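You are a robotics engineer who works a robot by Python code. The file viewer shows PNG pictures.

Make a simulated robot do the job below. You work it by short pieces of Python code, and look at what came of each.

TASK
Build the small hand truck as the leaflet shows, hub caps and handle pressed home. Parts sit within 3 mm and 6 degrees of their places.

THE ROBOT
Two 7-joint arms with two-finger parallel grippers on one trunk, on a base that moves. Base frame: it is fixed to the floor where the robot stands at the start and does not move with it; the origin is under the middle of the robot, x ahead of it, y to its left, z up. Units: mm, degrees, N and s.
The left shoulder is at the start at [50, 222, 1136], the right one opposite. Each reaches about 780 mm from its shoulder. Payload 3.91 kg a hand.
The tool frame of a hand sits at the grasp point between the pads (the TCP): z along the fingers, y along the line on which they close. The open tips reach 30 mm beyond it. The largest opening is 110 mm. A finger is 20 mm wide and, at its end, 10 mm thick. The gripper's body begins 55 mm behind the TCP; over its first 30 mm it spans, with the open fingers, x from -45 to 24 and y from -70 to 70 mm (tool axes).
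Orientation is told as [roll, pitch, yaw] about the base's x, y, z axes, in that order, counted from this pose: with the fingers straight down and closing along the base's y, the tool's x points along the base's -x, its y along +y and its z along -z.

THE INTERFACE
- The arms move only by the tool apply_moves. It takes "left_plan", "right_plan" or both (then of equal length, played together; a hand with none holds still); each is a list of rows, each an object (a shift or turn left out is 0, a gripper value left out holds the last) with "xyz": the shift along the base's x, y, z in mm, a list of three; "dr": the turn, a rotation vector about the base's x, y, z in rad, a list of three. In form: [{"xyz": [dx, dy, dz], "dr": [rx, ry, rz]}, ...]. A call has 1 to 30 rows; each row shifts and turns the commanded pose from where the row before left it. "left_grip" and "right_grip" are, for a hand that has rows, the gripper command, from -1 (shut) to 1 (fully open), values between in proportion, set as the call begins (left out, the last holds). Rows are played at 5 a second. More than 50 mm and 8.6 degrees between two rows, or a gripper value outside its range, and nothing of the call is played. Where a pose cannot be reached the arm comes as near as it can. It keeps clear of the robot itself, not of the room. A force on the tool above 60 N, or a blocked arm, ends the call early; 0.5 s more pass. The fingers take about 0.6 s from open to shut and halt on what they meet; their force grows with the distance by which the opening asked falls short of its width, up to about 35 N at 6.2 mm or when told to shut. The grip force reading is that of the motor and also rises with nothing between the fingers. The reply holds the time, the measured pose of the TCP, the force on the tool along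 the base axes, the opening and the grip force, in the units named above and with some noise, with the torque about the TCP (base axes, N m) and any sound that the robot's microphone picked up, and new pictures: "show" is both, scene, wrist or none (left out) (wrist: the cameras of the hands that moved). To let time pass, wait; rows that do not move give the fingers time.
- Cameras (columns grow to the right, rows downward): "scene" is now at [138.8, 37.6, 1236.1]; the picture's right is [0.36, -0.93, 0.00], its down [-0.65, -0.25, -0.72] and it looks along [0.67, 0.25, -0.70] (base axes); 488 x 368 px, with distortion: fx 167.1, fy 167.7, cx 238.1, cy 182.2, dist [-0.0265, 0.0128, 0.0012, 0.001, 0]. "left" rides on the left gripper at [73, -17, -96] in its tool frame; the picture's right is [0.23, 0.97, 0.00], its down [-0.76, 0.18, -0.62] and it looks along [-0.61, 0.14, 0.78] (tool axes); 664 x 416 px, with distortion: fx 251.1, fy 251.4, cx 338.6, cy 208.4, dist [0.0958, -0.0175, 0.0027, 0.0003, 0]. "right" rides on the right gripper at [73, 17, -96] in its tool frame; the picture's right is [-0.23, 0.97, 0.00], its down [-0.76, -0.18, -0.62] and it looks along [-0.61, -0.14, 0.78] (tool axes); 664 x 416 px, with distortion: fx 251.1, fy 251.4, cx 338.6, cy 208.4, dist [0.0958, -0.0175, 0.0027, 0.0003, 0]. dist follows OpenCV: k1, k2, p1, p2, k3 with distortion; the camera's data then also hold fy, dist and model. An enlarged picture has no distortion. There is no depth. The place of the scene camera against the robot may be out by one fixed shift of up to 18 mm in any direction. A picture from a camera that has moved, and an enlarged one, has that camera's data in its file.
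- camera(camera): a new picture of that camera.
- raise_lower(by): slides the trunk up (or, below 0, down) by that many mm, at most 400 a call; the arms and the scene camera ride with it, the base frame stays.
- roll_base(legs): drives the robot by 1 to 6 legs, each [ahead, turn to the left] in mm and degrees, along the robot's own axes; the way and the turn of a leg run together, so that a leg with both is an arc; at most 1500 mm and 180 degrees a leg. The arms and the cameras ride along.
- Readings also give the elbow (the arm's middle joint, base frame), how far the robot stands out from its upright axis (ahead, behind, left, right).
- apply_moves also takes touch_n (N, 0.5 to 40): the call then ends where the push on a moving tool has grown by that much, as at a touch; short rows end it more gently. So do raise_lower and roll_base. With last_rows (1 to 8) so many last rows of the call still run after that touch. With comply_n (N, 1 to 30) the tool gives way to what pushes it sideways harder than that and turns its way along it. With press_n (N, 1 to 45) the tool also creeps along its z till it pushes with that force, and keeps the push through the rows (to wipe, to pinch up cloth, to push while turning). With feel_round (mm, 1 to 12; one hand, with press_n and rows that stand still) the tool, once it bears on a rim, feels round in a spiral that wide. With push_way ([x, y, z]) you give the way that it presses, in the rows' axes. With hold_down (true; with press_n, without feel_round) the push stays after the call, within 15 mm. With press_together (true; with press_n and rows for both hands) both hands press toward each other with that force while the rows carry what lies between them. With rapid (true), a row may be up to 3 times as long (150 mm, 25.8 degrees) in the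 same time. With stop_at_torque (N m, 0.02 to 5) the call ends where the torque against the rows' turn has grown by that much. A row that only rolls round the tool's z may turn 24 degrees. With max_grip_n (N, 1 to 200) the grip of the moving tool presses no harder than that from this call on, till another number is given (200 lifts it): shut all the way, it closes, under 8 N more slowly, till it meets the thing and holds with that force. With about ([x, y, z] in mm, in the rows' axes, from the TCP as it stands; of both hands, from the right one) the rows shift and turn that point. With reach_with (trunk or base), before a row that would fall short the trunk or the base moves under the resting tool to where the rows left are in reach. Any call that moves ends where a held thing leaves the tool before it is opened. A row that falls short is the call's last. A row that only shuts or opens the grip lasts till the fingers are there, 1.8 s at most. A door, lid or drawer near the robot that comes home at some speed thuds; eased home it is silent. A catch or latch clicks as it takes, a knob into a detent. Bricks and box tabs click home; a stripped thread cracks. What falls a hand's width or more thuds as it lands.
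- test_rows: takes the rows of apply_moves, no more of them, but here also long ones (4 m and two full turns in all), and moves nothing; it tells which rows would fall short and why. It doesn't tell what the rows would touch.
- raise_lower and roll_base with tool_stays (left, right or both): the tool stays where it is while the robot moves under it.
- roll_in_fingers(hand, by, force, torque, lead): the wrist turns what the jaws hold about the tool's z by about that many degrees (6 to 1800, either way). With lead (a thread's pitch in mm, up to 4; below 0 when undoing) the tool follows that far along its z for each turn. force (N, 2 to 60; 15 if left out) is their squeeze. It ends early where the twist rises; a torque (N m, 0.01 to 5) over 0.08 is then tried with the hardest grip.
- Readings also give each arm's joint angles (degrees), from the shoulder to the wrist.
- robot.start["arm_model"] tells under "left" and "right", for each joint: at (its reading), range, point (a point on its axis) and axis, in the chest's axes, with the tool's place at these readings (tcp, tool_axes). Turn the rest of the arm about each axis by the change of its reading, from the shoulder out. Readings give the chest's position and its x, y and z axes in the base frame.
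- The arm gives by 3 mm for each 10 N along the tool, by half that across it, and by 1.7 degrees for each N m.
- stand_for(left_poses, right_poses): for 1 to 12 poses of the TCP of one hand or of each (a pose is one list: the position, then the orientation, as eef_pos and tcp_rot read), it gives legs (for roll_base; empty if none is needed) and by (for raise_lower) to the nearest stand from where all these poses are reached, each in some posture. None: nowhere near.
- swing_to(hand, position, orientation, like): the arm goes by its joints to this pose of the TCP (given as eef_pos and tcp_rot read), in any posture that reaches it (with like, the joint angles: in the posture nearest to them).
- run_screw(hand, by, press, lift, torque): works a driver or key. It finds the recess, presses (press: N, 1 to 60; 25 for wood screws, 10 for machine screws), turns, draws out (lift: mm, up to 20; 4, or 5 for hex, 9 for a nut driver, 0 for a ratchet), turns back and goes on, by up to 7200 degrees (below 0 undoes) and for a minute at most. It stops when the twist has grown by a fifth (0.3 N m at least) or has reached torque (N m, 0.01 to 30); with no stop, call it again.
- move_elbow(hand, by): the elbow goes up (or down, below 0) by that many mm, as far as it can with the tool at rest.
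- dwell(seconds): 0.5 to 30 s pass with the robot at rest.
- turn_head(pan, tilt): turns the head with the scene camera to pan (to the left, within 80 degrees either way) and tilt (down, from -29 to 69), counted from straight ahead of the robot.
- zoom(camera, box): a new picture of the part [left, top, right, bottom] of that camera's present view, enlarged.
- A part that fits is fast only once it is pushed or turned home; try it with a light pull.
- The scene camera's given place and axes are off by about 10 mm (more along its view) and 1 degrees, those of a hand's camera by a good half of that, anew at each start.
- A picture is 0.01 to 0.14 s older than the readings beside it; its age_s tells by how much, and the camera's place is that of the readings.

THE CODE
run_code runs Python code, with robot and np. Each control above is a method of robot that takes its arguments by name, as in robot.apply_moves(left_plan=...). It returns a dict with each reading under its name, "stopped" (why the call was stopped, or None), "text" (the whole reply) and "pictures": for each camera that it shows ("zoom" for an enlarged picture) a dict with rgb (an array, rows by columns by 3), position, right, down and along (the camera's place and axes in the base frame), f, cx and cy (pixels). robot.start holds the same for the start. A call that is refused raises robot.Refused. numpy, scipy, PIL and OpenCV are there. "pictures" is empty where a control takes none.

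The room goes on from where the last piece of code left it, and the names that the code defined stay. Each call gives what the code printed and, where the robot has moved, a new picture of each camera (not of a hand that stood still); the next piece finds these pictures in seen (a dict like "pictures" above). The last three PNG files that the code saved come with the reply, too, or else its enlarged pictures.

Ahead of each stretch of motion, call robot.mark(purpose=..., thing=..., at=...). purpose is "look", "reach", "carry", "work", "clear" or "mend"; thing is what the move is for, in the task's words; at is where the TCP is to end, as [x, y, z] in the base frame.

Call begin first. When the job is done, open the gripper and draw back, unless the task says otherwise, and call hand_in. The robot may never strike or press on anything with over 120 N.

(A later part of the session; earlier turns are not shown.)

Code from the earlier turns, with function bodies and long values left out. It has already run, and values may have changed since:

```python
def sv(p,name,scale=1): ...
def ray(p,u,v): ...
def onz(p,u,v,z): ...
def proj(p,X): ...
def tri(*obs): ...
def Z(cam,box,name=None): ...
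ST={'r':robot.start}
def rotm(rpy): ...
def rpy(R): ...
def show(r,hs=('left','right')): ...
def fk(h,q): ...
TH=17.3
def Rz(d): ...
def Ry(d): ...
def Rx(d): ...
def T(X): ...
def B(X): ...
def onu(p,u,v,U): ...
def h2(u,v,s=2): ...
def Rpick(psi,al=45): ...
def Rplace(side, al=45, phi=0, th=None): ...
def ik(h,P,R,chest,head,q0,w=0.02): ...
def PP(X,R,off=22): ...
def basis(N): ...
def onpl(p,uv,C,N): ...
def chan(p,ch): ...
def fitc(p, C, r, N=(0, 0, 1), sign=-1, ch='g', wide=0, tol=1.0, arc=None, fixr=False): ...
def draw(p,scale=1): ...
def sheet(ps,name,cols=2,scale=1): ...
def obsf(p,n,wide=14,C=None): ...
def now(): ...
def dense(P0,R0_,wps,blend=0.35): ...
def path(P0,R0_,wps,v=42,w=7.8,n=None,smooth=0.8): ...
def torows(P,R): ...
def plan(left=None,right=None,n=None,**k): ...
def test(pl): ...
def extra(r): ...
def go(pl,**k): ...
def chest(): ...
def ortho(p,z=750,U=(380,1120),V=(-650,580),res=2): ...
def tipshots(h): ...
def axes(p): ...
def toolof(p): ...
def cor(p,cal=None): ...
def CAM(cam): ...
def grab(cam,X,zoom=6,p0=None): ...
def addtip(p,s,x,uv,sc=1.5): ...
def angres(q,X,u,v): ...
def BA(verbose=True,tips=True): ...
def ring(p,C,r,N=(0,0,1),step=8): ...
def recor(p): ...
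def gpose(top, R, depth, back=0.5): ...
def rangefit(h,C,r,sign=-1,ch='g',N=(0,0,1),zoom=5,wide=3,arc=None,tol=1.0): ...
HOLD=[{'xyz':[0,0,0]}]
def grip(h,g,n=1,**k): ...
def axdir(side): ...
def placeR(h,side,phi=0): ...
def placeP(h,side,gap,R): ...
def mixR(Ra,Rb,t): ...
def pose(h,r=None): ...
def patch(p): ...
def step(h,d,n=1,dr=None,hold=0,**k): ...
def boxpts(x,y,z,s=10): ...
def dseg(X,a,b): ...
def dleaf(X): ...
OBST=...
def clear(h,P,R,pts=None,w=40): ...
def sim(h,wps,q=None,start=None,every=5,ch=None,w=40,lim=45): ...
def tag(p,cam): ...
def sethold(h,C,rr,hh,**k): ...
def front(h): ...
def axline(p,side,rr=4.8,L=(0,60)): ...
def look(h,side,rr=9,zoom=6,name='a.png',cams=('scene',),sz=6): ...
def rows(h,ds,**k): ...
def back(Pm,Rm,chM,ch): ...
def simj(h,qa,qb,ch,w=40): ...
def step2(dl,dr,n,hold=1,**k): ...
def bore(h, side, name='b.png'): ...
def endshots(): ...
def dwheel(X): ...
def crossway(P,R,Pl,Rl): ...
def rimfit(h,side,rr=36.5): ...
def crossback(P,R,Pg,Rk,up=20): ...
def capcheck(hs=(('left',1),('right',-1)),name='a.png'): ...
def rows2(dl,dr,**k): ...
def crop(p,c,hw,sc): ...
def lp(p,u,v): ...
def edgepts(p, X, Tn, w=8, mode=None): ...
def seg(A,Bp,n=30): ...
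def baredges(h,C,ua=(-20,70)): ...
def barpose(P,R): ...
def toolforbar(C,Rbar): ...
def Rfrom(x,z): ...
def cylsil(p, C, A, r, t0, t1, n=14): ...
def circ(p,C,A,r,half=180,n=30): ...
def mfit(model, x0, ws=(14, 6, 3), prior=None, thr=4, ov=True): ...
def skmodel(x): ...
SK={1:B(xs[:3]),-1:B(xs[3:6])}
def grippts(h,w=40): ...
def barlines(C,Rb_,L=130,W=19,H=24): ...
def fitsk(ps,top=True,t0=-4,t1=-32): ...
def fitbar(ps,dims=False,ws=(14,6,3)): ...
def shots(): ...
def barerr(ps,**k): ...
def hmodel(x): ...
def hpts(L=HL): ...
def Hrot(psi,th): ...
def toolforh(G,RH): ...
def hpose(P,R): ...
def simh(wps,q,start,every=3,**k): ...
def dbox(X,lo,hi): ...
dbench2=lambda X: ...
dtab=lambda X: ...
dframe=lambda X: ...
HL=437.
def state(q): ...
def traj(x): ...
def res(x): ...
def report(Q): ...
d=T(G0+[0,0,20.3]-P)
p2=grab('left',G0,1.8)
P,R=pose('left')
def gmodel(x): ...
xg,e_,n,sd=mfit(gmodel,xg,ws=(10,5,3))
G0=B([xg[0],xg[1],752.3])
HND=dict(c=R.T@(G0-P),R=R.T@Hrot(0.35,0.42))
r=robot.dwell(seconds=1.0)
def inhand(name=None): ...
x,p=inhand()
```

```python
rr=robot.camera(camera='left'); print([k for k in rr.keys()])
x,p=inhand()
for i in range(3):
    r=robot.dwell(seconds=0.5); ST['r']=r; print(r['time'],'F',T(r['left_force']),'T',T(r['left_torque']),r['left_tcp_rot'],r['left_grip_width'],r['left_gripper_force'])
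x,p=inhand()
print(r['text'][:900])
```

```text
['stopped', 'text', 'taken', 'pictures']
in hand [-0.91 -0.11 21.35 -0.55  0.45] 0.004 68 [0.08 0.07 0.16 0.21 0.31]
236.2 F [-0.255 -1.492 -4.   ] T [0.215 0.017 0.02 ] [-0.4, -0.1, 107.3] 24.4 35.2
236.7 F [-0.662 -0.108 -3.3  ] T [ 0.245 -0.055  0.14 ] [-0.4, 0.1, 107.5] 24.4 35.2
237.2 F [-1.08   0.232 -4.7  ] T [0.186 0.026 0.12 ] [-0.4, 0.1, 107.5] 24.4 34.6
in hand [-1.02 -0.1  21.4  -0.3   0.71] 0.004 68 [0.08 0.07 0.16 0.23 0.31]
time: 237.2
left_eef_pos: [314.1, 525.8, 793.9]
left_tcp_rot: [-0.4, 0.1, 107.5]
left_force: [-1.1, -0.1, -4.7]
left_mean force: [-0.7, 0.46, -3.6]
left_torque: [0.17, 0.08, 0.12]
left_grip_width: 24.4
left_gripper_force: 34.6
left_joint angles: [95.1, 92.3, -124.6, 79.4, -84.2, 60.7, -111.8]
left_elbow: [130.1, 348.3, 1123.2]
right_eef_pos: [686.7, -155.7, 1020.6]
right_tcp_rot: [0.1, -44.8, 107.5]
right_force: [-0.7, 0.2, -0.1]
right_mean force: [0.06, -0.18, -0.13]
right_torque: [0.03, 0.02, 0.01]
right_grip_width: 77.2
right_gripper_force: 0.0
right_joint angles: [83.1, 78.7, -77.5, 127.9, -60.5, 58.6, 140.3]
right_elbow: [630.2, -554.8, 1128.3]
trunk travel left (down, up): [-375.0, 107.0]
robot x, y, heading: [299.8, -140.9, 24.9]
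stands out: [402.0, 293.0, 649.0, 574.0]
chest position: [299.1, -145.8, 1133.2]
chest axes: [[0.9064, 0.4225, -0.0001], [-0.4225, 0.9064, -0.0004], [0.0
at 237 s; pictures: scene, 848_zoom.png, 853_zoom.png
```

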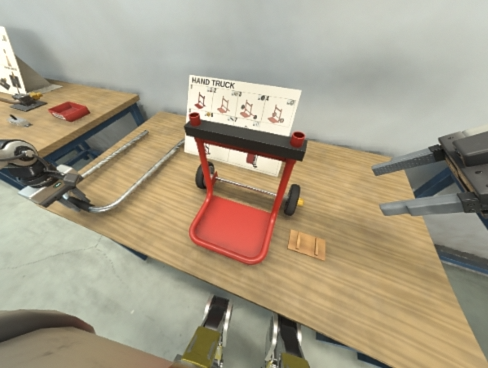

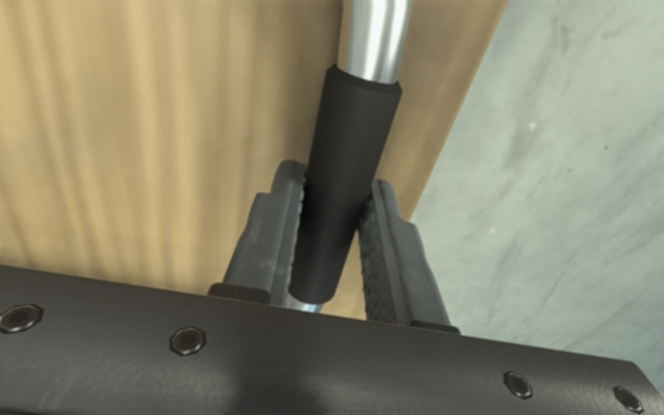

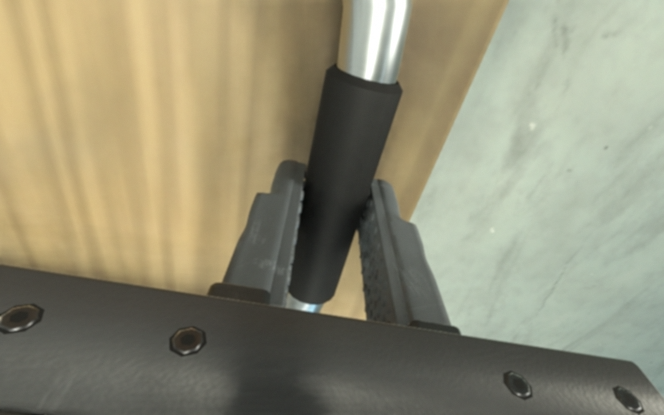

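```python
P,R=pose('left'); q0=np.array(ST['r']['left_joint angles'])
pe=CAM('left'); print('bench edge',[T(onz(pe,u,v,740)).round(1) for u,v in ((481,2),(405,180))])
Gr=B([345,409,749.3])
for tilt in (60,75,88):
  for yaw in (0,):
    print('tilt',tilt)
    Rt=Rz(TH)@Ry(-tilt)@Rz(-TH)@R; Pt=Gr+Rt[:,2]*28
    Rm=mixR(R,Rt,.6)
    w1=[(Gr+[0,0,45],R),(Gr+[0,0,21.4],R),(Gr-Rm[:,2]*10,Rm),(Pt,Rt)]
    OBST['table']=dtab; OBST.pop('handle',None)
    q1=sim('left',w1,w=50,every=3)
    Ru=Rz(TH)@Ry(-85)@Rz(-TH)@R
    w2=[(B([400,405,950]),mixR(Rt,Ru,.6)),(B([520,390,1150]),Ru),(B([600,330,1350]),Ru),(B([640,150,1530]),Ru),(B([650,-75,1520]),Ru)]
    q2=sim('left',w2,q=q1,start=(Pt,Rt),every=4)
```

```text
bench edge [array([411.2, 331.7, 740. ]), array([406.4, 422.4, 740. ])]
tilt 60
3 [  93.  109. -122.   88.  -90.   61. -118.] e0 elbow [ 144.  272. 1118.] wrist [357. 409. 978.] tcp [358. 409. 788.]
6 [ 102.  120. -131.   87.  -80.   46. -136.] e0 elbow [  98.  244. 1091.] wrist [284. 409. 945.] tcp [342. 409. 764.]
9 [ 122.  136. -134.   79.  -67.   48. -165.] e0 elbow [  70.  192. 1013.] wrist [220. 409. 896.] tcp [345. 409. 753.]
11 [ 142.  147. -128.   73.  -74.   60. -172.] e15 elbow [101. 154. 936.] wrist [216. 407. 857.] tcp [364. 409. 739.]
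12 [ 143.  147. -128.   72.  -73.   59. -172.] e25 elbow [105. 154. 933.] wrist [219. 407. 852.] tcp [369. 409. 735.]
  clear {'fing/table': (5, 12)}
1 [ 142.  147. -127.   74.  -70.   60. -172.] e20 elbow [101. 154. 937.] wrist [217. 409. 865.] tcp [372. 409. 756.]
2 [ 139.  147. -123.   78.  -66.   61. -172.] e12 elbow [ 92. 154. 944.] wrist [213. 410. 889.] tcp [378. 408. 797.]
3 [ 136.  147. -120.   82.  -61.   61. -172.] e4 elbow [ 82. 153. 952.] wrist [210. 409. 914.] tcp [384. 407. 838.]
4 [ 134.  147. -117.   87.  -58.   60. -169.] e0 elbow [ 75. 152. 959.] wrist [211. 407. 942.] tcp [390. 406. 879.]
8 [ 130.  139. -106.  100.  -55.   53. -150.] e0 elbow [ 79. 187. 993.] wrist [ 261.  399. 1065.] tcp [ 448.  399. 1030.]
12 [ 126.  120.  -96.  103.  -60.   43. -126.] e0 elbow [ 122.  249. 1053.] wrist [ 339.  383. 1188.] tcp [ 529.  383. 1172.]
16 [125.  97. -78.  97. -78.  52. -97.] e0 elbow [ 206.  291. 1126.] wrist [ 399.  339. 1335.] tcp [ 588.  339. 1320.]
20 [135.  74. -73.  92. -94.  66. -75.] e0 elbow [ 292.  286. 1209.] wrist [ 431.  238. 1457.] tcp [ 620.  238. 1442.]
24 [ 144.   50.  -75.   83. -102.   74.  -60.] e0 elbow [ 350.  229. 1301.] wrist [ 452.  111. 1543.] tcp [ 642.  111. 1528.]
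28 [ 147.   32.  -78.   87. -109.   79.  -37.] e0 elbow [ 384.  157. 1355.] wrist [ 460.  -54. 1536.] tcp [ 649.  -54. 1521.]
29 [ 147.   29.  -78.   86. -110.   80.  -35.] e0 elbow [ 388.  144. 1361.] wrist [ 461.  -75. 1535.] tcp [ 650.  -75. 1520.]
  clear {'fing/table': (20, 1)}
tilt 75
3 [  93.  109. -122.   88.  -90.   61. -118.] e0 elbow [ 145.  272. 1118.] wrist [357. 409. 979.] tcp [359. 409. 789.]
6 [ 102.  120. -130.   87.  -81.   47. -136.] e0 elbow [  98.  244. 1092.] wrist [284. 409. 946.] tcp [342. 409. 765.]
9 [ 121.  136. -132.   80.  -66.   49. -165.] e0 elbow [  66.  190. 1017.] wrist [215. 409. 902.] tcp [339. 409. 758.]
11 [ 139.  147. -126.   74.  -72.   61. -172.] e14 elbow [ 90. 153. 945.] wrist [202. 409. 869.] tcp [350. 409. 751.]
12 [ 141.  147. -126.   72.  -69.   61. -172.] e32 elbow [ 98. 154. 938.] wrist [207. 410. 861.] tcp [359. 409. 748.]
13 [ 144.  147. -126.   70.  -67.   62. -172.] e50 elbow [109. 155. 931.] wrist [213. 413. 853.] tcp [368. 409. 744.]
14 [ 146.  147. -126.   68.  -66.   64. -172.] e59 elbow [116. 156. 927.] wrist [215. 416. 848.] tcp [372. 409. 742.]
  clear {'fing/table': (17, 14)}
1 [ 146.  147. -124.   70.  -65.   65. -172.] e52 elbow [114. 156. 928.] wrist [214. 418. 860.] tcp [375. 409. 763.]
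2 [ 144.  147. -121.   73.  -62.   66. -172.] e39 elbow [108. 156. 933.] wrist [211. 421. 883.] tcp [380. 408. 803.]
3 [ 142.  147. -119.   78.  -58.   66. -172.] e26 elbow [ 99. 155. 939.] wrist [210. 420. 907.] tcp [386. 407. 844.]
4 [ 138.  147. -117.   83.  -53.   63. -172.] e14 elbow [ 87. 154. 948.] wrist [210. 415. 932.] tcp [391. 406. 885.]
8 [ 129.  139. -107.  100.  -49.   49. -155.] e0 elbow [ 75. 187. 997.] wrist [ 262.  399. 1057.] tcp [ 451.  399. 1034.]
12 [ 119.  120.  -92.  103.  -56.   40. -128.] e0 elbow [ 115.  250. 1069.] wrist [ 341.  382. 1191.] tcp [ 530.  382. 1176.]
16 [117.  97. -71.  97. -78.  51. -97.] e0 elbow [ 204.  291. 1131.] wrist [ 400.  338. 1338.] tcp [ 589.  338. 1323.]
20 [129.  73. -65.  92. -96.  68. -75.] e0 elbow [ 301.  285. 1206.] wrist [ 431.  237. 1459.] tcp [ 621.  236. 1444.]
24 [ 139.   49.  -68.   83. -105.   77.  -61.] e0 elbow [ 363.  228. 1295.] wrist [ 452.  110. 1543.] tcp [ 642.  109. 1528.]
28 [ 142.   31.  -72.   87. -113.   82.  -39.] e0 elbow [ 399.  155. 1347.] wrist [ 460.  -54. 1536.] tcp [ 649.  -55. 1521.]
29 [ 143.   28.  -72.   86. -114.   83.  -37.] e0 elbow [ 403.  142. 1353.] wrist [ 461.  -75. 1535.] tcp [ 650.  -75. 1520.]
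  clear {'fing/table': (13, 1)}
tilt 88
3 [  93.  109. -122.   88.  -90.   61. -118.] e0 elbow [ 145.  273. 1118.] wrist [359. 409. 979.] tcp [360. 409. 789.]
6 [ 101.  120. -130.   87.  -81.   47. -135.] e0 elbow [ 100.  246. 1094.] wrist [288. 409. 948.] tcp [343. 409. 766.]
9 [ 119.  135. -132.   81.  -67.   48. -163.] e0 elbow [  66.  194. 1022.] wrist [218. 409. 906.] tcp [339. 409. 759.]
11 [ 137.  147. -125.   75.  -72.   61. -172.] e11 elbow [ 84. 152. 950.] wrist [193. 409. 875.] tcp [340. 409. 755.]
12 [ 139.  147. -125.   73.  -69.   62. -172.] e29 elbow [ 90. 153. 945.] wrist [196. 411. 869.] tcp [346. 409. 754.]
13 [ 142.  147. -125.   71.  -67.   64. -172.] e46 elbow [100. 154. 937.] wrist [200. 415. 862.] tcp [354. 409. 752.]
14 [ 146.  147. -124.   67.  -65.   67. -172.] e62 elbow [115. 157. 928.] wrist [203. 421. 853.] tcp [361. 409. 751.]
15 [ 151.  147. -122.   62.  -64.   72. -172.] e79 elbow [134. 159. 917.] wrist [205. 429. 843.] tcp [369. 409. 749.]
16 [ 155.  147. -120.   59.  -65.   76. -172.] e86 elbow [147. 162. 911.] wrist [205. 434. 836.] tcp [373. 409. 749.]
  clear {'fing/table': (10, 16)}
1 [ 155.  147. -118.   60.  -65.   77. -172.] e77 elbow [146. 162. 912.] wrist [204. 437. 847.] tcp [376. 409. 769.]
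2 [ 153.  147. -116.   65.  -62.   77. -172.] e60 elbow [139. 161. 915.] wrist [205. 438. 871.] tcp [381. 408. 809.]
3 [ 149.  147. -116.   71.  -57.   74. -172.] e44 elbow [124. 159. 923.] wrist [207. 434. 897.] tcp [387. 407. 850.]
4 [ 144.  147. -115.   79.  -52.   69. -172.] e28 elbow [106. 157. 934.] wrist [210. 426. 924.] tcp [392. 406. 890.]
5 [ 138.  147. -114.   86.  -47.   63. -172.] e12 elbow [ 87. 154. 948.] wrist [212. 415. 952.] tcp [398. 405. 930.]
8 [ 132.  139. -108.  100.  -48.   49. -156.] e0 elbow [ 81. 184. 986.] wrist [ 263.  399. 1051.] tcp [ 453.  398. 1038.]
12 [ 120.  119.  -92.  103.  -57.   40. -127.] e0 elbow [ 117.  251. 1068.] wrist [ 342.  381. 1194.] tcp [ 532.  381. 1179.]
16 [118.  97. -72.  96. -78.  51. -97.] e0 elbow [ 207.  292. 1131.] wrist [ 401.  337. 1340.] tcp [ 590.  337. 1325.]
20 [130.  73. -66.  91. -96.  68. -75.] e0 elbow [ 301.  285. 1207.] wrist [ 432.  235. 1460.] tcp [ 621.  235. 1445.]
24 [ 140.   49.  -69.   83. -105.   77.  -61.] e0 elbow [ 361.  228. 1296.] wrist [ 452.  109. 1543.] tcp [ 642.  108. 1528.]
28 [ 143.   31.  -73.   87. -112.   82.  -39.] e0 elbow [ 397.  156. 1348.] wrist [ 460.  -54. 1536.] tcp [ 649.  -55. 1521.]
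29 [ 143.   28.  -73.   86. -113.   83.  -37.] e0 elbow [ 401.  143. 1355.] wrist [ 461.  -75. 1535.] tcp [ 650.  -75. 1520.]
  clear {'fing/table': (7, 1)}
at 237 s; pictures: none, as the robot has not moved
```

```python
G,RH=hpose(P,R); print(T(G))
def trailer(G0t,psi0,G1t,n=20):
    E=G0t[:2]+HL*np.array([np.cos(np.radians(psi0)),np.sin(np.radians(psi0))]); out=[]
    for t in np.linspace(0,1,n+1)[1:]:
        g=G0t[:2]+(np.array(G1t[:2])-G0t[:2])*t; d=E-g; E=g+d/np.linalg.norm(d)*HL; out.append((g,np.degrees(np.arctan2(d[1],d[0]))))
    return out
for g in ((345,340),(345,300),(340,260)):
    tr=trailer(T(G),0.35,g); psi=tr[-1][1]
    RHr=Hrot(psi,0); Gr=B([*g,749.3]); X=T(Gr+hpts(HL)@RHr.T)
    lm=min(dleaf(T(B([*a,750])+hpts(HL)@Hrot(b,0).T)).min()-9 for a,b in tr)
    print(g,'psi %.1f'%psi,'ends',X[24].round(),X[55].round(),'leaf',round(lm))
    Rv=RHr@HND['R'].T
    for tilt in (45,60,75):
        Rt=RHr@Ry(-tilt)@HND['R'].T; Pt=Gr+Rt[:,2]*28
        q=q0
        for t in np.linspace(0,1,6): q,e,pts=ik('left',Gr+(Pt-Gr)*t,mixR(Rv,Rt,t),*chest(),q)
        print('   ',tilt,q.round(),round(e),T(pts[3]).round(),{k:round(v) for k,v in clear('left',Pt,Rt,pts,42).items() if v<40})
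```

```text
[456.473 409.384 773.501]
(345, 340) psi 8.2 ends [762. 511. 749.] [793. 294. 749.] leaf 32
    45 [ 120.  145. -141.   95.  -75.   30. -154.] 0 [  44.  153. 1002.] {'fing/table': 3}
    60 [ 122.  147. -141.   93.  -56.   29. -172.] 22 [ 45. 144. 990.] {'fing/table': 4}
    75 [ 125.  147. -140.   92.  -52.   31. -172.] 64 [ 50. 145. 983.] {'fing/table': 15}
(345, 300) psi 12.7 ends [747. 504. 749.] [795. 289. 749.] leaf 29
    45 [ 114.  146. -146.  105.  -86.   18. -138.] 0 [  28.  147. 1022.] {'fing/table': 3}
    60 [ 115.  147. -147.  103.  -52.   14. -172.] 23 [  28.  140. 1014.] {'fing/table': 4}
    75 [ 117.  147. -146.  104.  -50.   13. -172.] 67 [  32.  141. 1008.] {'fing/table': 15}
(340, 260) psi 17.1 ends [725. 493. 749.] [790. 283. 749.] leaf 26
    45 [ 109.  147. -147.  114. -111.   15. -110.] 13 [  16.  139. 1040.] {'fing/table': 9}
    60 [ 108.  147. -147.  111.  -49.    9. -172.] 36 [  15.  138. 1043.] {'fing/table': 9}
    75 [ 110.  147. -147.  112.  -48.    7. -172.] 74 [  18.  139. 1034.] {'fing/table': 18}
at 237 s; pictures: none, as the robot has not moved
```

```python
P,R=pose('left'); HND['c']=np.array([-0.95,-0.1,21.4])
Gr=B([335,408.7,749.3]); Pv=Gr-R@HND['c']
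Rt=Rz(TH+0.35)@Ry(-30)@Rz(-TH-0.35)@R; Pt=Gr-Rt@np.array([-0.5,0,-30])
w1=[(Pv+B([25,0,20]),R,28),(Pv+B([2,0,9]),R,14),(Pv,R,6)]
q1=sim('left',w1,w=25,every=3)
Rm=mixR(R,Rt,.5)
q2=sim('left',[(Gr-Rm@np.array([-.7,0,-4]),Rm,18),(Pt,Rt,18)],q=q1,start=(Pv,R),w=46,every=2)
pl=plan(left=w1); test(pl)
robot.mark(purpose='carry',thing='handle, to the bench edge for a deep grip',at=[float(x) for x in Pv])
pl['left_plan']+=HOLD*2
r=go(pl); print(T(pose('left')[0]),T(Pv),r.get('left_mean force'))
x,p=inhand(); s0=CAM('scene')
sheet([p,grab('scene',Gr+B([40,0,0]),4,p0=s0),grab('scene',B([760,400,750]),4,p0=s0)],'a.png',2,1.4)
```

```text
3 [  94.  105. -122.   86.  -89.   61. -116.] e0 elbow [ 167.  281. 1118.] wrist [387. 408. 982.] tcp [388. 408. 792.]
6 [  93.  111. -124.   89.  -90.   59. -120.] e0 elbow [ 134.  267. 1118.] wrist [337. 408. 969.] tcp [339. 408. 779.]
8 [  93.  111. -126.   88.  -89.   57. -121.] e0 elbow [ 135.  268. 1117.] wrist [333. 408. 961.] tcp [335. 408. 771.]
  clear {'fing/table': (22, 3)}
2 [ 100.  116. -133.   86.  -83.   47. -131.] e0 elbow [ 114.  255. 1100.] wrist [298. 408. 938.] tcp [336. 408. 752.]
4 [ 115.  125. -141.   81.  -74.   42. -149.] e0 elbow [  93.  230. 1051.] wrist [261. 408. 899.] tcp [347. 408. 729.]
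5 [ 120.  127. -142.   79.  -72.   42. -155.] e0 elbow [  90.  222. 1035.] wrist [254. 408. 887.] tcp [350. 408. 723.]
  clear {'fing/table': (18, 5)}
rows {'left_plan': 8}
every row is in reach
  >> stops so far: 1
t 239.3 stopped: None
  left [198.3, 489.9, 770.5] [0.1, 0.2, 107.7] F [-0.5, -0.7, 0.3] T [0.09, -0.36, -0.05] w 24.4 gf 35.1 q [89.7, 109.6, -123.9, 87.5, -88.1, 56.0, -120.0]
[335.013 408.768 770.5  ] [334.754 407.786 770.7  ] [0.35, -0.81, -0.76]
in hand [-1.03 -0.1  22.3  -0.1   0.94] 0.003 68 [0.08 0.07 0.16 0.2  0.3 ]
at 239 s; pictures: scene, left, a.png
```

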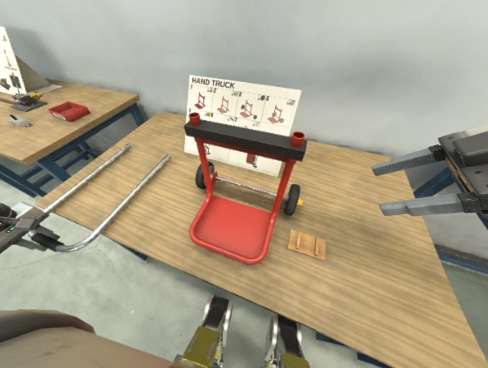

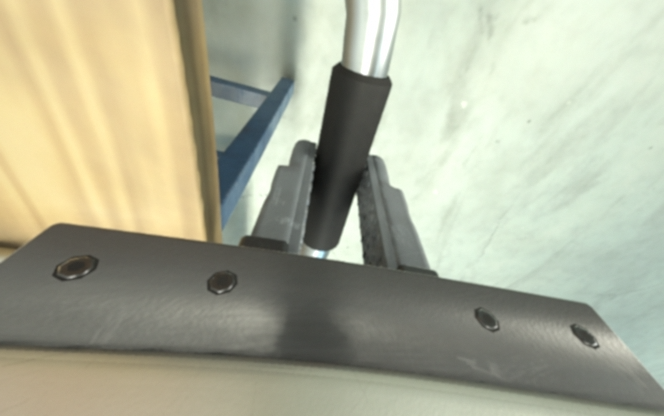

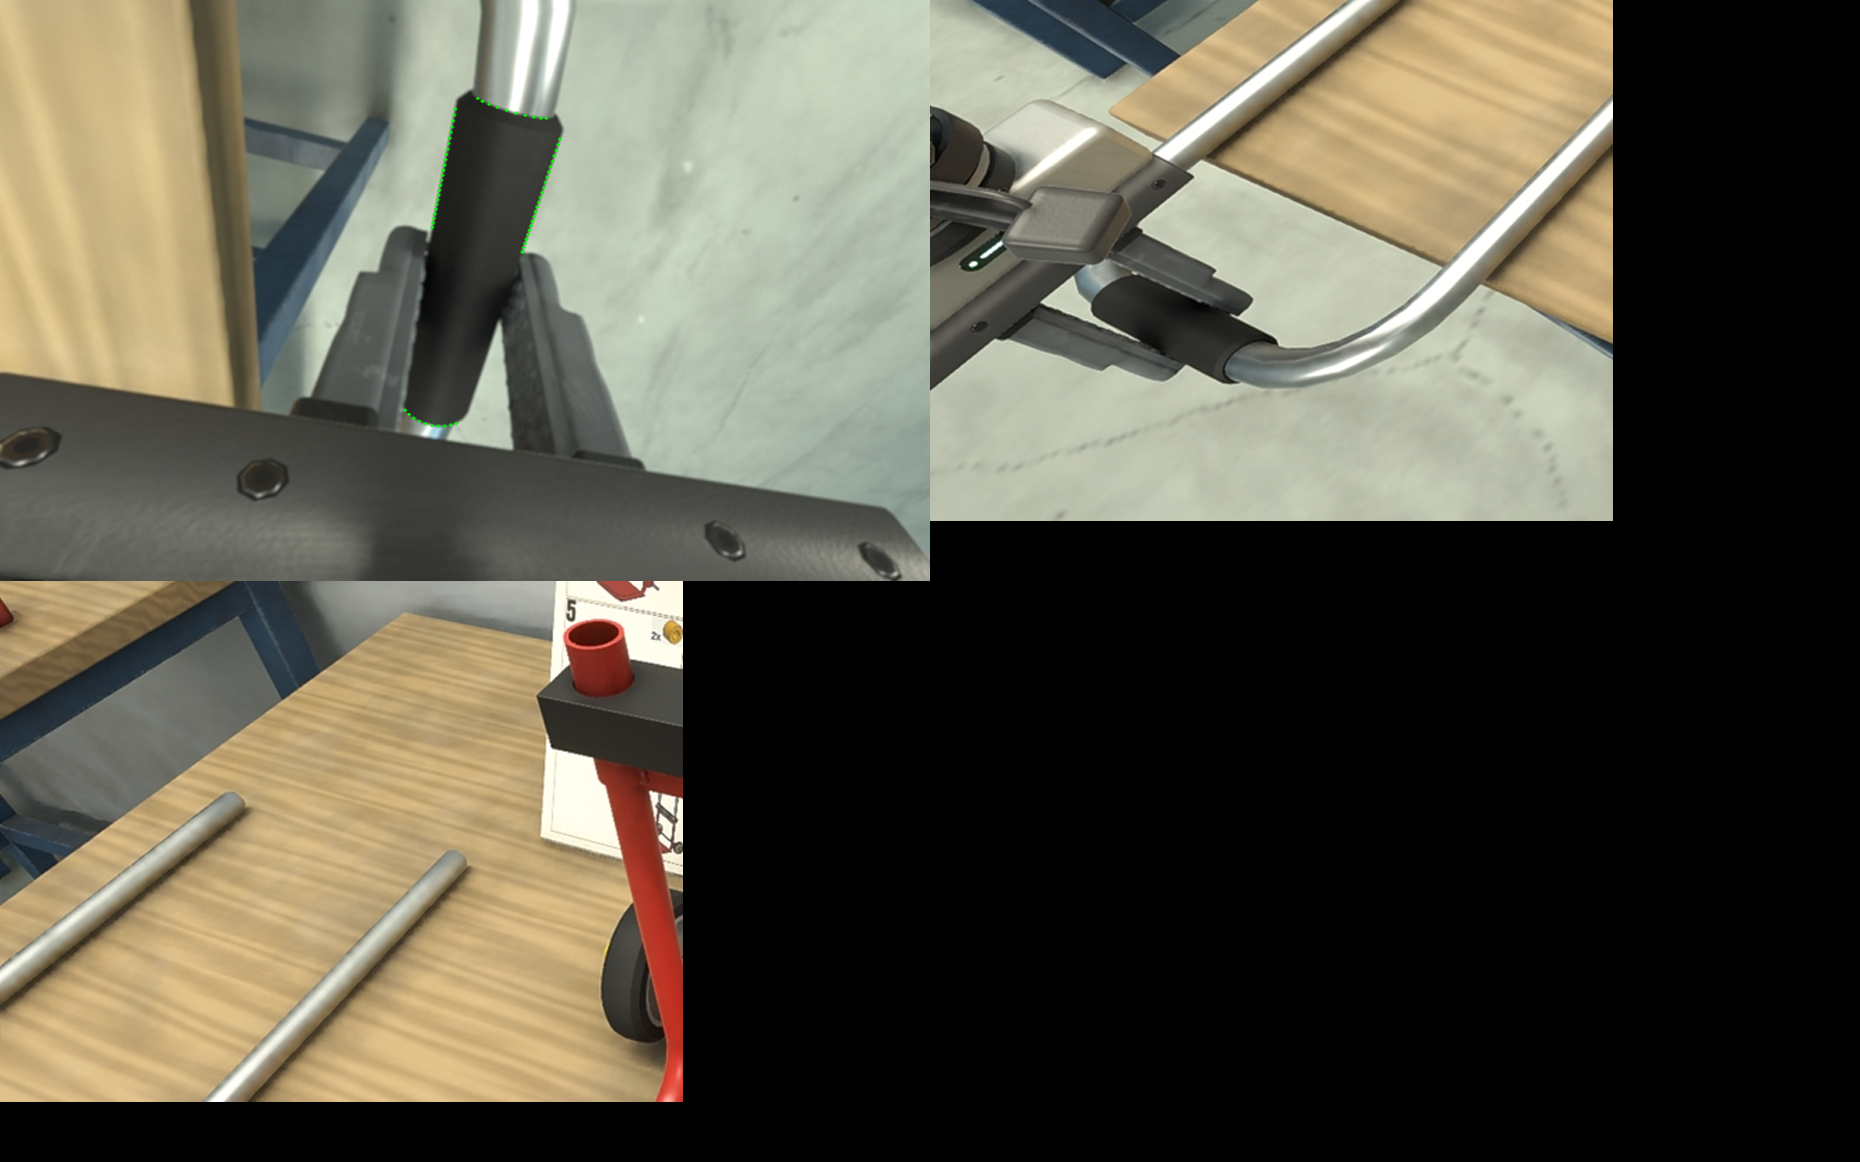

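```python
print('edge',[T(onz(p,u/1.4,v/1.4,740)).round(1) for u,v in ((192,10),(232,390))])
P,R=pose('left'); Gr=P+R@x[:3]; print(T(Gr))
Rt=Rz(TH+0.35)@Ry(-32)@Rz(-TH-0.35)@R; Pt=Gr-Rt@np.array([0,0,-35]); Rm=mixR(R,Rt,.5)
w2=[(Gr-Rm@np.array([-.5,0,-6]),Rm,17),(Pt,Rt,14)]
sim('left',w2,w=42,every=2); pl=plan(left=w2); test(pl)
robot.mark(purpose='reach',thing='handle, deep grip',at=[float(x) for x in Pt])
r=grip('left',-0.24)
pl['left_plan']+=HOLD
r=go(pl); P,R=pose('left'); print('grip centre in tool',R.T@(Gr-P))
s0=CAM('scene')
q=grab('scene',Gr+B([30,0,0]),4,p0=s0); q['ov']=[proj(q,Gr+hpts(HL)@Hrot(0.4,0).T)]
sheet([CAM('left'),q],'a.png',2,1.4)
```

```text
edge [array([407.2, 362. , 740. ]), array([407.3, 478.2, 740. ])]
[335.069 409.718 748.2  ]
2 [  95.  113. -131.   86.  -82.   46. -129.] e0 elbow [ 124.  262. 1111.] wrist [304. 409. 941.] tcp [336. 409. 753.]
4 [ 109.  120. -141.   82.  -73.   40. -145.] e0 elbow [ 103.  244. 1074.] wrist [271. 410. 908.] tcp [344. 409. 733.]
6 [ 121.  127. -145.   77.  -68.   41. -158.] e0 elbow [  94.  224. 1033.] wrist [253. 410. 880.] tcp [354. 410. 718.]
  clear {'fing/table': (16, 6)}
rows {'left_plan': 6}
every row is in reach
  >> stops so far: 1
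t 239.9 stopped: None
  left [199.0, 489.7, 769.9] [0.0, 0.2, 107.7] F [-0.3, 0.2, 0.8] T [0.02, 0.02, 0.04] w 41.3 gf 0.0 q [89.6, 109.7, -124.1, 87.5, -88.1, 55.7, -120.1]
  >> stops so far: 1
t 241.6 stopped: None
  left [216.1, 494.6, 717.8] [-31.8, 0.1, 107.6] F [0.4, 0.3, 0.0] T [0.0, 0.01, 0.02] w 41.3 gf 0.0 q [119.3, 125.6, -145.3, 77.4, -65.9, 38.9, -158.4]
grip centre in tool [ -1.799  -0.445 -35.496]
at 242 s; pictures: scene, left, a.png
```

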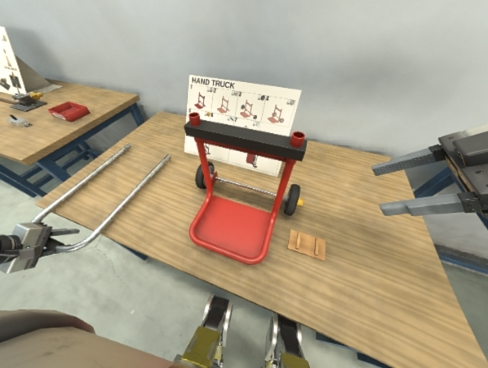

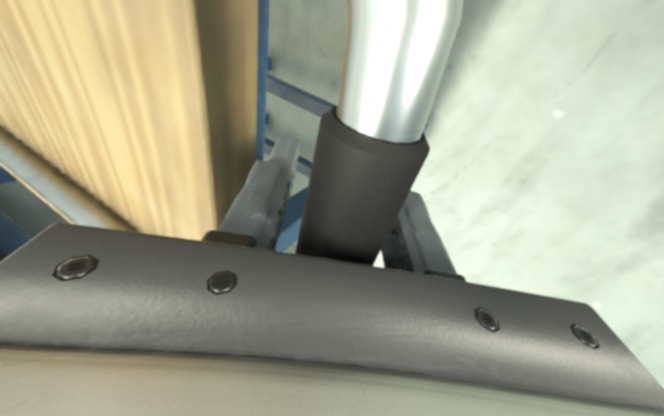

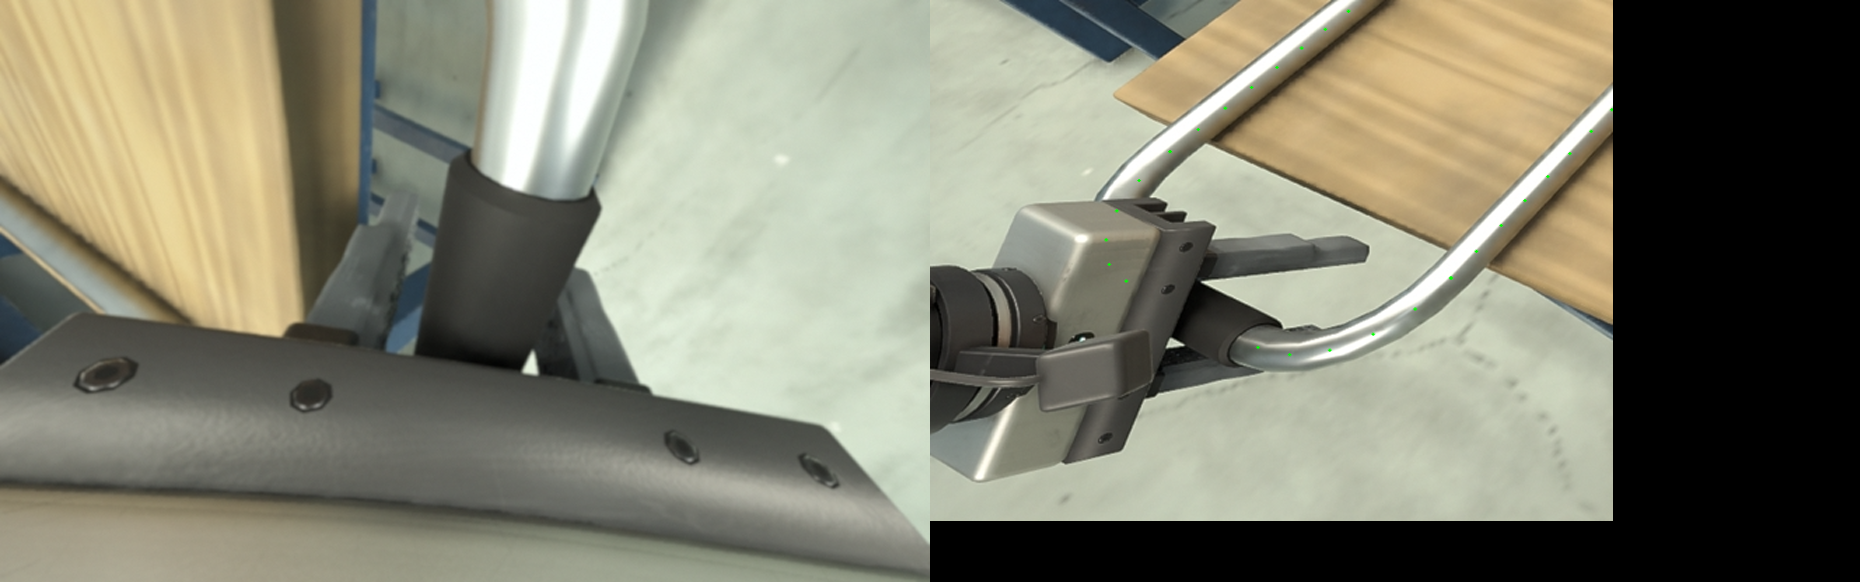

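```python
def inhand(z0=None):
    P,R=pose('left'); p=tag(Z('left',[110,0,560,282]),'left')
    def m(x):
        Gc=P+R@np.array(x[:3]); Y=-(R@np.array([1,x[3]/100,x[4]/100])); Y/=np.linalg.norm(Y)
        return [(p,*cylsil(p,Gc,Y,12.518,-43,-22,24),None),(p,*circ(p,Gc-Y*47.83,Y,9.0,60,10),None)]
    if z0 is None:
        zs=np.arange(-40,28,1.); sc=[sum(np.minimum(edgepts(p,X,Tn,3,md)[2],10).sum() for _,X,Tn,md in m([HND['c'][0],0,z,0,0])) for z in zs]; z0=zs[np.argmax(sc)]
    x,e_,n,sd=mfit(m,np.r_[HND['c'][0],0,z0,0,0],ws=(12,5,3),prior=np.array([.1,.1,.01,.3,.3])); print('in hand',x.round(2),e_,n,sd.round(2)); return x,p
r=grip('left',-1,max_grip_n=12)
x,p=inhand(-35); HND['c']=x[:3]; pa=p
P,R=pose('left'); Gr=P+R@x[:3]; print(T(Gr))
Rv=Rfrom([0.006,-1,0],[0,0,-1]); RT=lambda t:Rz(TH+0.35)@Ry(-t)@Rz(-TH-0.35)@Rv
def arc(th,ue,tilt,zc,v=409.):
    G=B([ue-HL*np.cos(np.radians(th)),v,749+HL*np.sin(np.radians(th))]); return G-RT(tilt)@np.array([-1,0,zc]),RT(tilt)
w3=[arc(8,772,36,-33)+(28,),arc(28,762,58,-22)+(34,)]
sim('left',w3,w=25,every=3); pl=plan(left=w3); test(pl)
if 22<r['left_grip_width']<27:
    robot.mark(purpose='carry',thing='handle',at=[float(x) for x in B([650,-75,1495])])
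    r=go(pl); x,p=inhand(); s0=CAM('scene')
    sheet([pa,p,grab('scene',B([600,410,850]),2.2,p0=s0)],'a.png',2,1.4)
```

```text
>> stops so far: 1
t 243.3 stopped: None
  left [216.7, 496.5, 719.7] [-32.3, 0.0, 107.6] F [3.5, -0.2, 1.7] T [0.03, 0.01, 0.06] w 24.7 gf 9.9 q [119.2, 125.8, -145.0, 77.6, -65.8, 38.8, -158.7]
in hand [ -1.28  -0.41 -37.15   0.31   1.97] 0.036 61 [0.14 0.19 0.45 0.49 1.2 ]
[335.031 410.772 751.323]
Traceback (most recent call last):
  File "code157", line 15, in <module>
    w3=[arc(8,772,36,-33)+(28,),arc(28,762,58,-22)+(34,)]
        ~~~^^^^^^^^^^^^^^
  File "code157", line 14, in arc
    G=B([ue-HL*np.cos(np.radians(th)),v,749+HL*np.sin(np.radians(th))]); return G-RT(tilt)@np.array([-1,0,zc]),RT(tilt)
  File "code9", line 21, in B
    def B(X): return np.array(X,float)@RT.T
                                       ^^^^
AttributeError: 'function' object has no attribute 'T'
at 243 s; pictures: scene, left, 872_zoom.png
```

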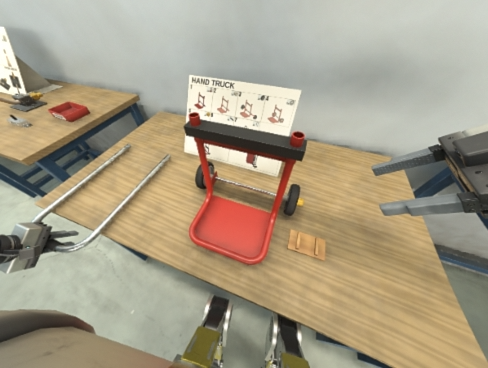

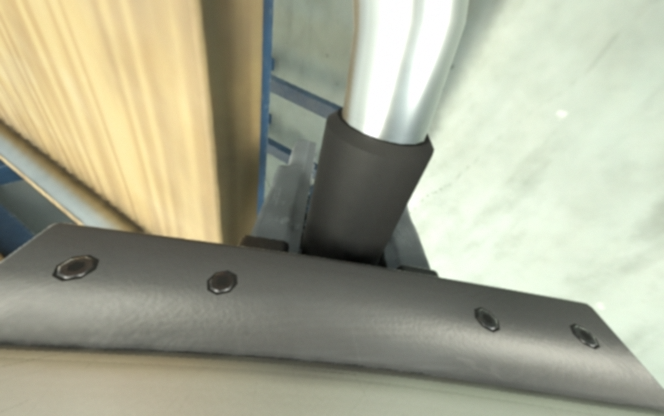

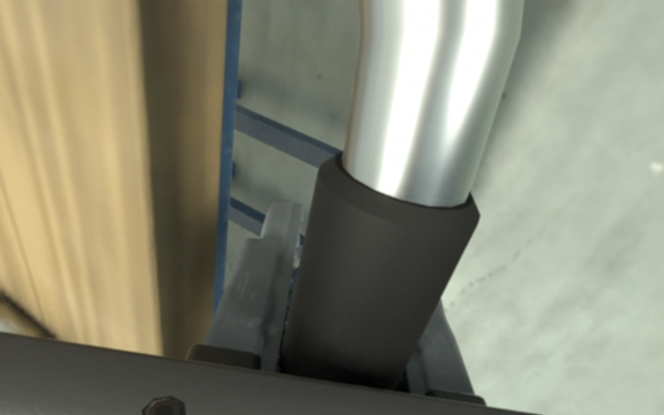

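```python
RT=Rz(TH); print(T(SK[1]))
Rtilt=lambda t:Rz(TH+0.35)@Ry(-t)@Rz(-TH-0.35)@Rv
def arc(th,ue,tilt,zc,v=410.):
    G=B([ue-HL*np.cos(np.radians(th)),v,749+HL*np.sin(np.radians(th))]); return G-Rtilt(tilt)@np.array([-1,0,zc]),Rtilt(tilt)
w3=[arc(8,762,33,-35)+(26,),arc(28,755,58,-22)+(34,)]
sim('left',w3,w=25,every=3); pl=plan(left=w3); test(pl)
robot.mark(purpose='carry',thing='handle',at=[float(x) for x in B([650,-75,1495])])
r=go(pl); x,p=inhand(); s0=CAM('scene')
sheet([pa,p,grab('scene',B([600,410,850]),2.2,p0=s0)],'a.png',2,1.4)
```

```text
[ 650.088   35.082 1045.048]
3 [ 108.  128. -130.   86.  -66.   43. -154.] e0 elbow [  71.  218. 1068.] wrist [245. 408. 937.] tcp [351. 409. 780.]
6 [ 107.  135. -116.   93.  -60.   49. -155.] e0 elbow [  49.  195. 1067.] wrist [232. 408. 998.] tcp [370. 409. 868.]
9 [ 110.  138. -107.   96.  -54.   53. -155.] e0 elbow [  43.  186. 1058.] wrist [ 227.  408. 1043.] tcp [388. 409. 943.]
  clear {'fing/table': (24, 1)}
rows {'left_plan': 9}
every row is in reach
  >> stops so far: 1
t 245.7 stopped: None
  left [250.2, 503.3, 943.1] [-57.9, 0.2, 107.5] F [0.1, 0.4, -4.1] T [-0.07, -0.01, -0.05] w 24.7 gf 10.8 q [108.2, 137.1, -107.3, 96.7, -53.3, 51.6, -155.3]
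in hand [ -1.22  -0.17 -26.37  -0.21   0.84] 0.057 58 [0.17 0.17 0.48 0.47 1.35]
at 246 s; pictures: scene, left, a.png
```

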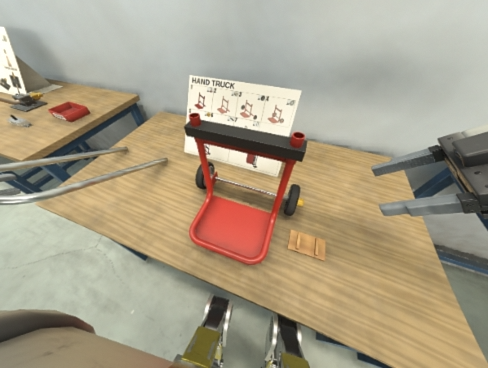

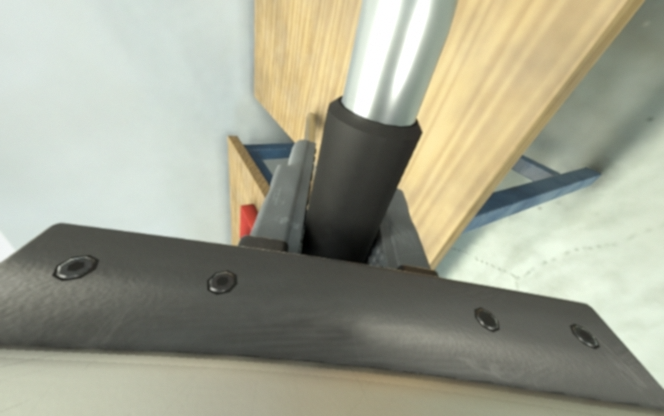

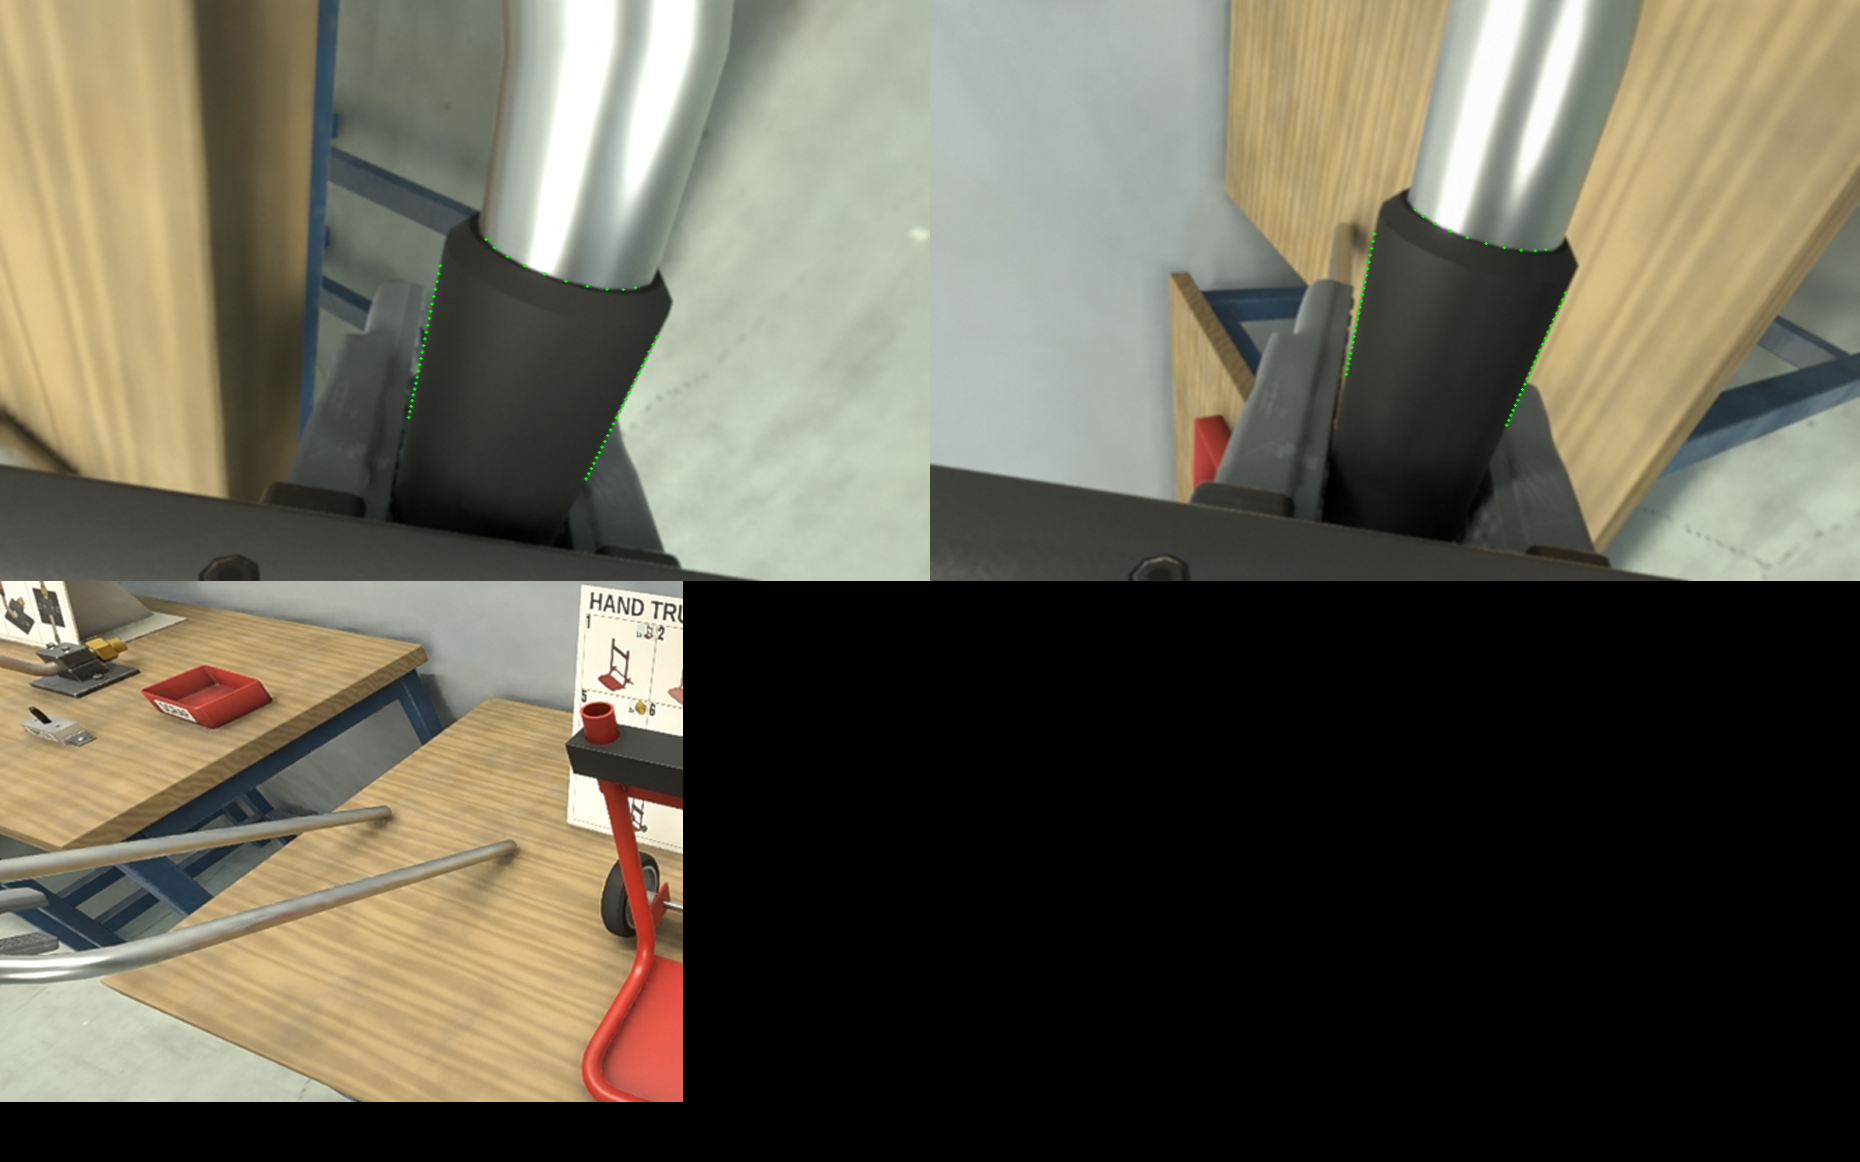

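```python
def arc(th,ue,tilt,zc,v=410.,up=0):
    a=np.radians(th); G=B([ue-HL*np.cos(a),v,740+9*np.cos(a)+HL*np.sin(a)+up]); return G-Rtilt(tilt)@np.array([-1,0,zc]),Rtilt(tilt)
w3=[arc(42,742,72,-20)+(36,),arc(56,725,82,-15)+(36,),arc(70,705,86,-12)+(34,),arc(82,690,86,-9)+(28,),arc(89,684,86,-8,up=6)+(20,),arc(90,680,86,-8,up=45)+(20,)]
sim('left',w3,w=25,every=3); pl=plan(left=w3); test(pl)
pl['left_plan']+=HOLD
r=go(pl); x,p=inhand(); HND['c']=x[:3]; s0=CAM('scene')
P,R=pose('left'); G=P+R@x[:3]; print(T(G),T(r['left_force']),T(r['left_torque']))
qs_=[grab('scene',B([680,410,900]),2.2,p0=s0),grab('right',B([680,410,900]),2.2)]
for q in qs_: q['ov']=[proj(q,G+hpts(HL)@Hrot(0.35,90).T)]
sheet([p]+qs_,'a.png',2,1.4)
```

```text
3 [ 112.  135. -101.   99.  -48.   50. -152.] e0 elbow [  56.  198. 1055.] wrist [ 252.  408. 1086.] tcp [ 431.  409. 1022.]
6 [ 117.  125.  -99.   99.  -46.   42. -146.] e0 elbow [  92.  232. 1061.] wrist [ 310.  408. 1132.] tcp [ 498.  409. 1104.]
9 [ 117.  111.  -99.   94.  -46.   32. -140.] e0 elbow [ 149.  271. 1091.] wrist [ 391.  408. 1170.] tcp [ 580.  409. 1156.]
12 [ 116.   97. -102.   85.  -45.   27. -138.] e0 elbow [ 209.  292. 1122.] wrist [ 465.  408. 1190.] tcp [ 654.  409. 1177.]
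15 [ 118.   89. -100.   78.  -50.   29. -132.] e0 elbow [ 245.  296. 1141.] wrist [ 498.  408. 1225.] tcp [ 687.  409. 1212.]
16 [ 119.   89.  -99.   77.  -52.   30. -130.] e0 elbow [ 248.  296. 1143.] wrist [ 498.  408. 1235.] tcp [ 688.  409. 1221.]
  clear {}
rows {'left_plan': 16}
every row is in reach
  >> stops so far: 1
t 249.9 stopped: None
  left [531.9, 594.7, 1220.7] [-85.8, -0.1, 107.8] F [0.8, 0.0, -5.9] T [-0.04, -0.06, 0.03] w 24.2 gf 9.9 q [114.8, 89.0, -95.7, 77.4, -52.2, 29.8, -129.2]
in hand [ -1.48  -0.15 -12.12   0.01   0.19] 0.014 60 [0.14 0.12 0.41 0.34 1.17]
[ 672.601  411.    1221.744] [ 0.764 -0.238 -5.9  ] [-0.056 -0.045  0.03 ]
at 250 s; pictures: scene, left, a.png
```

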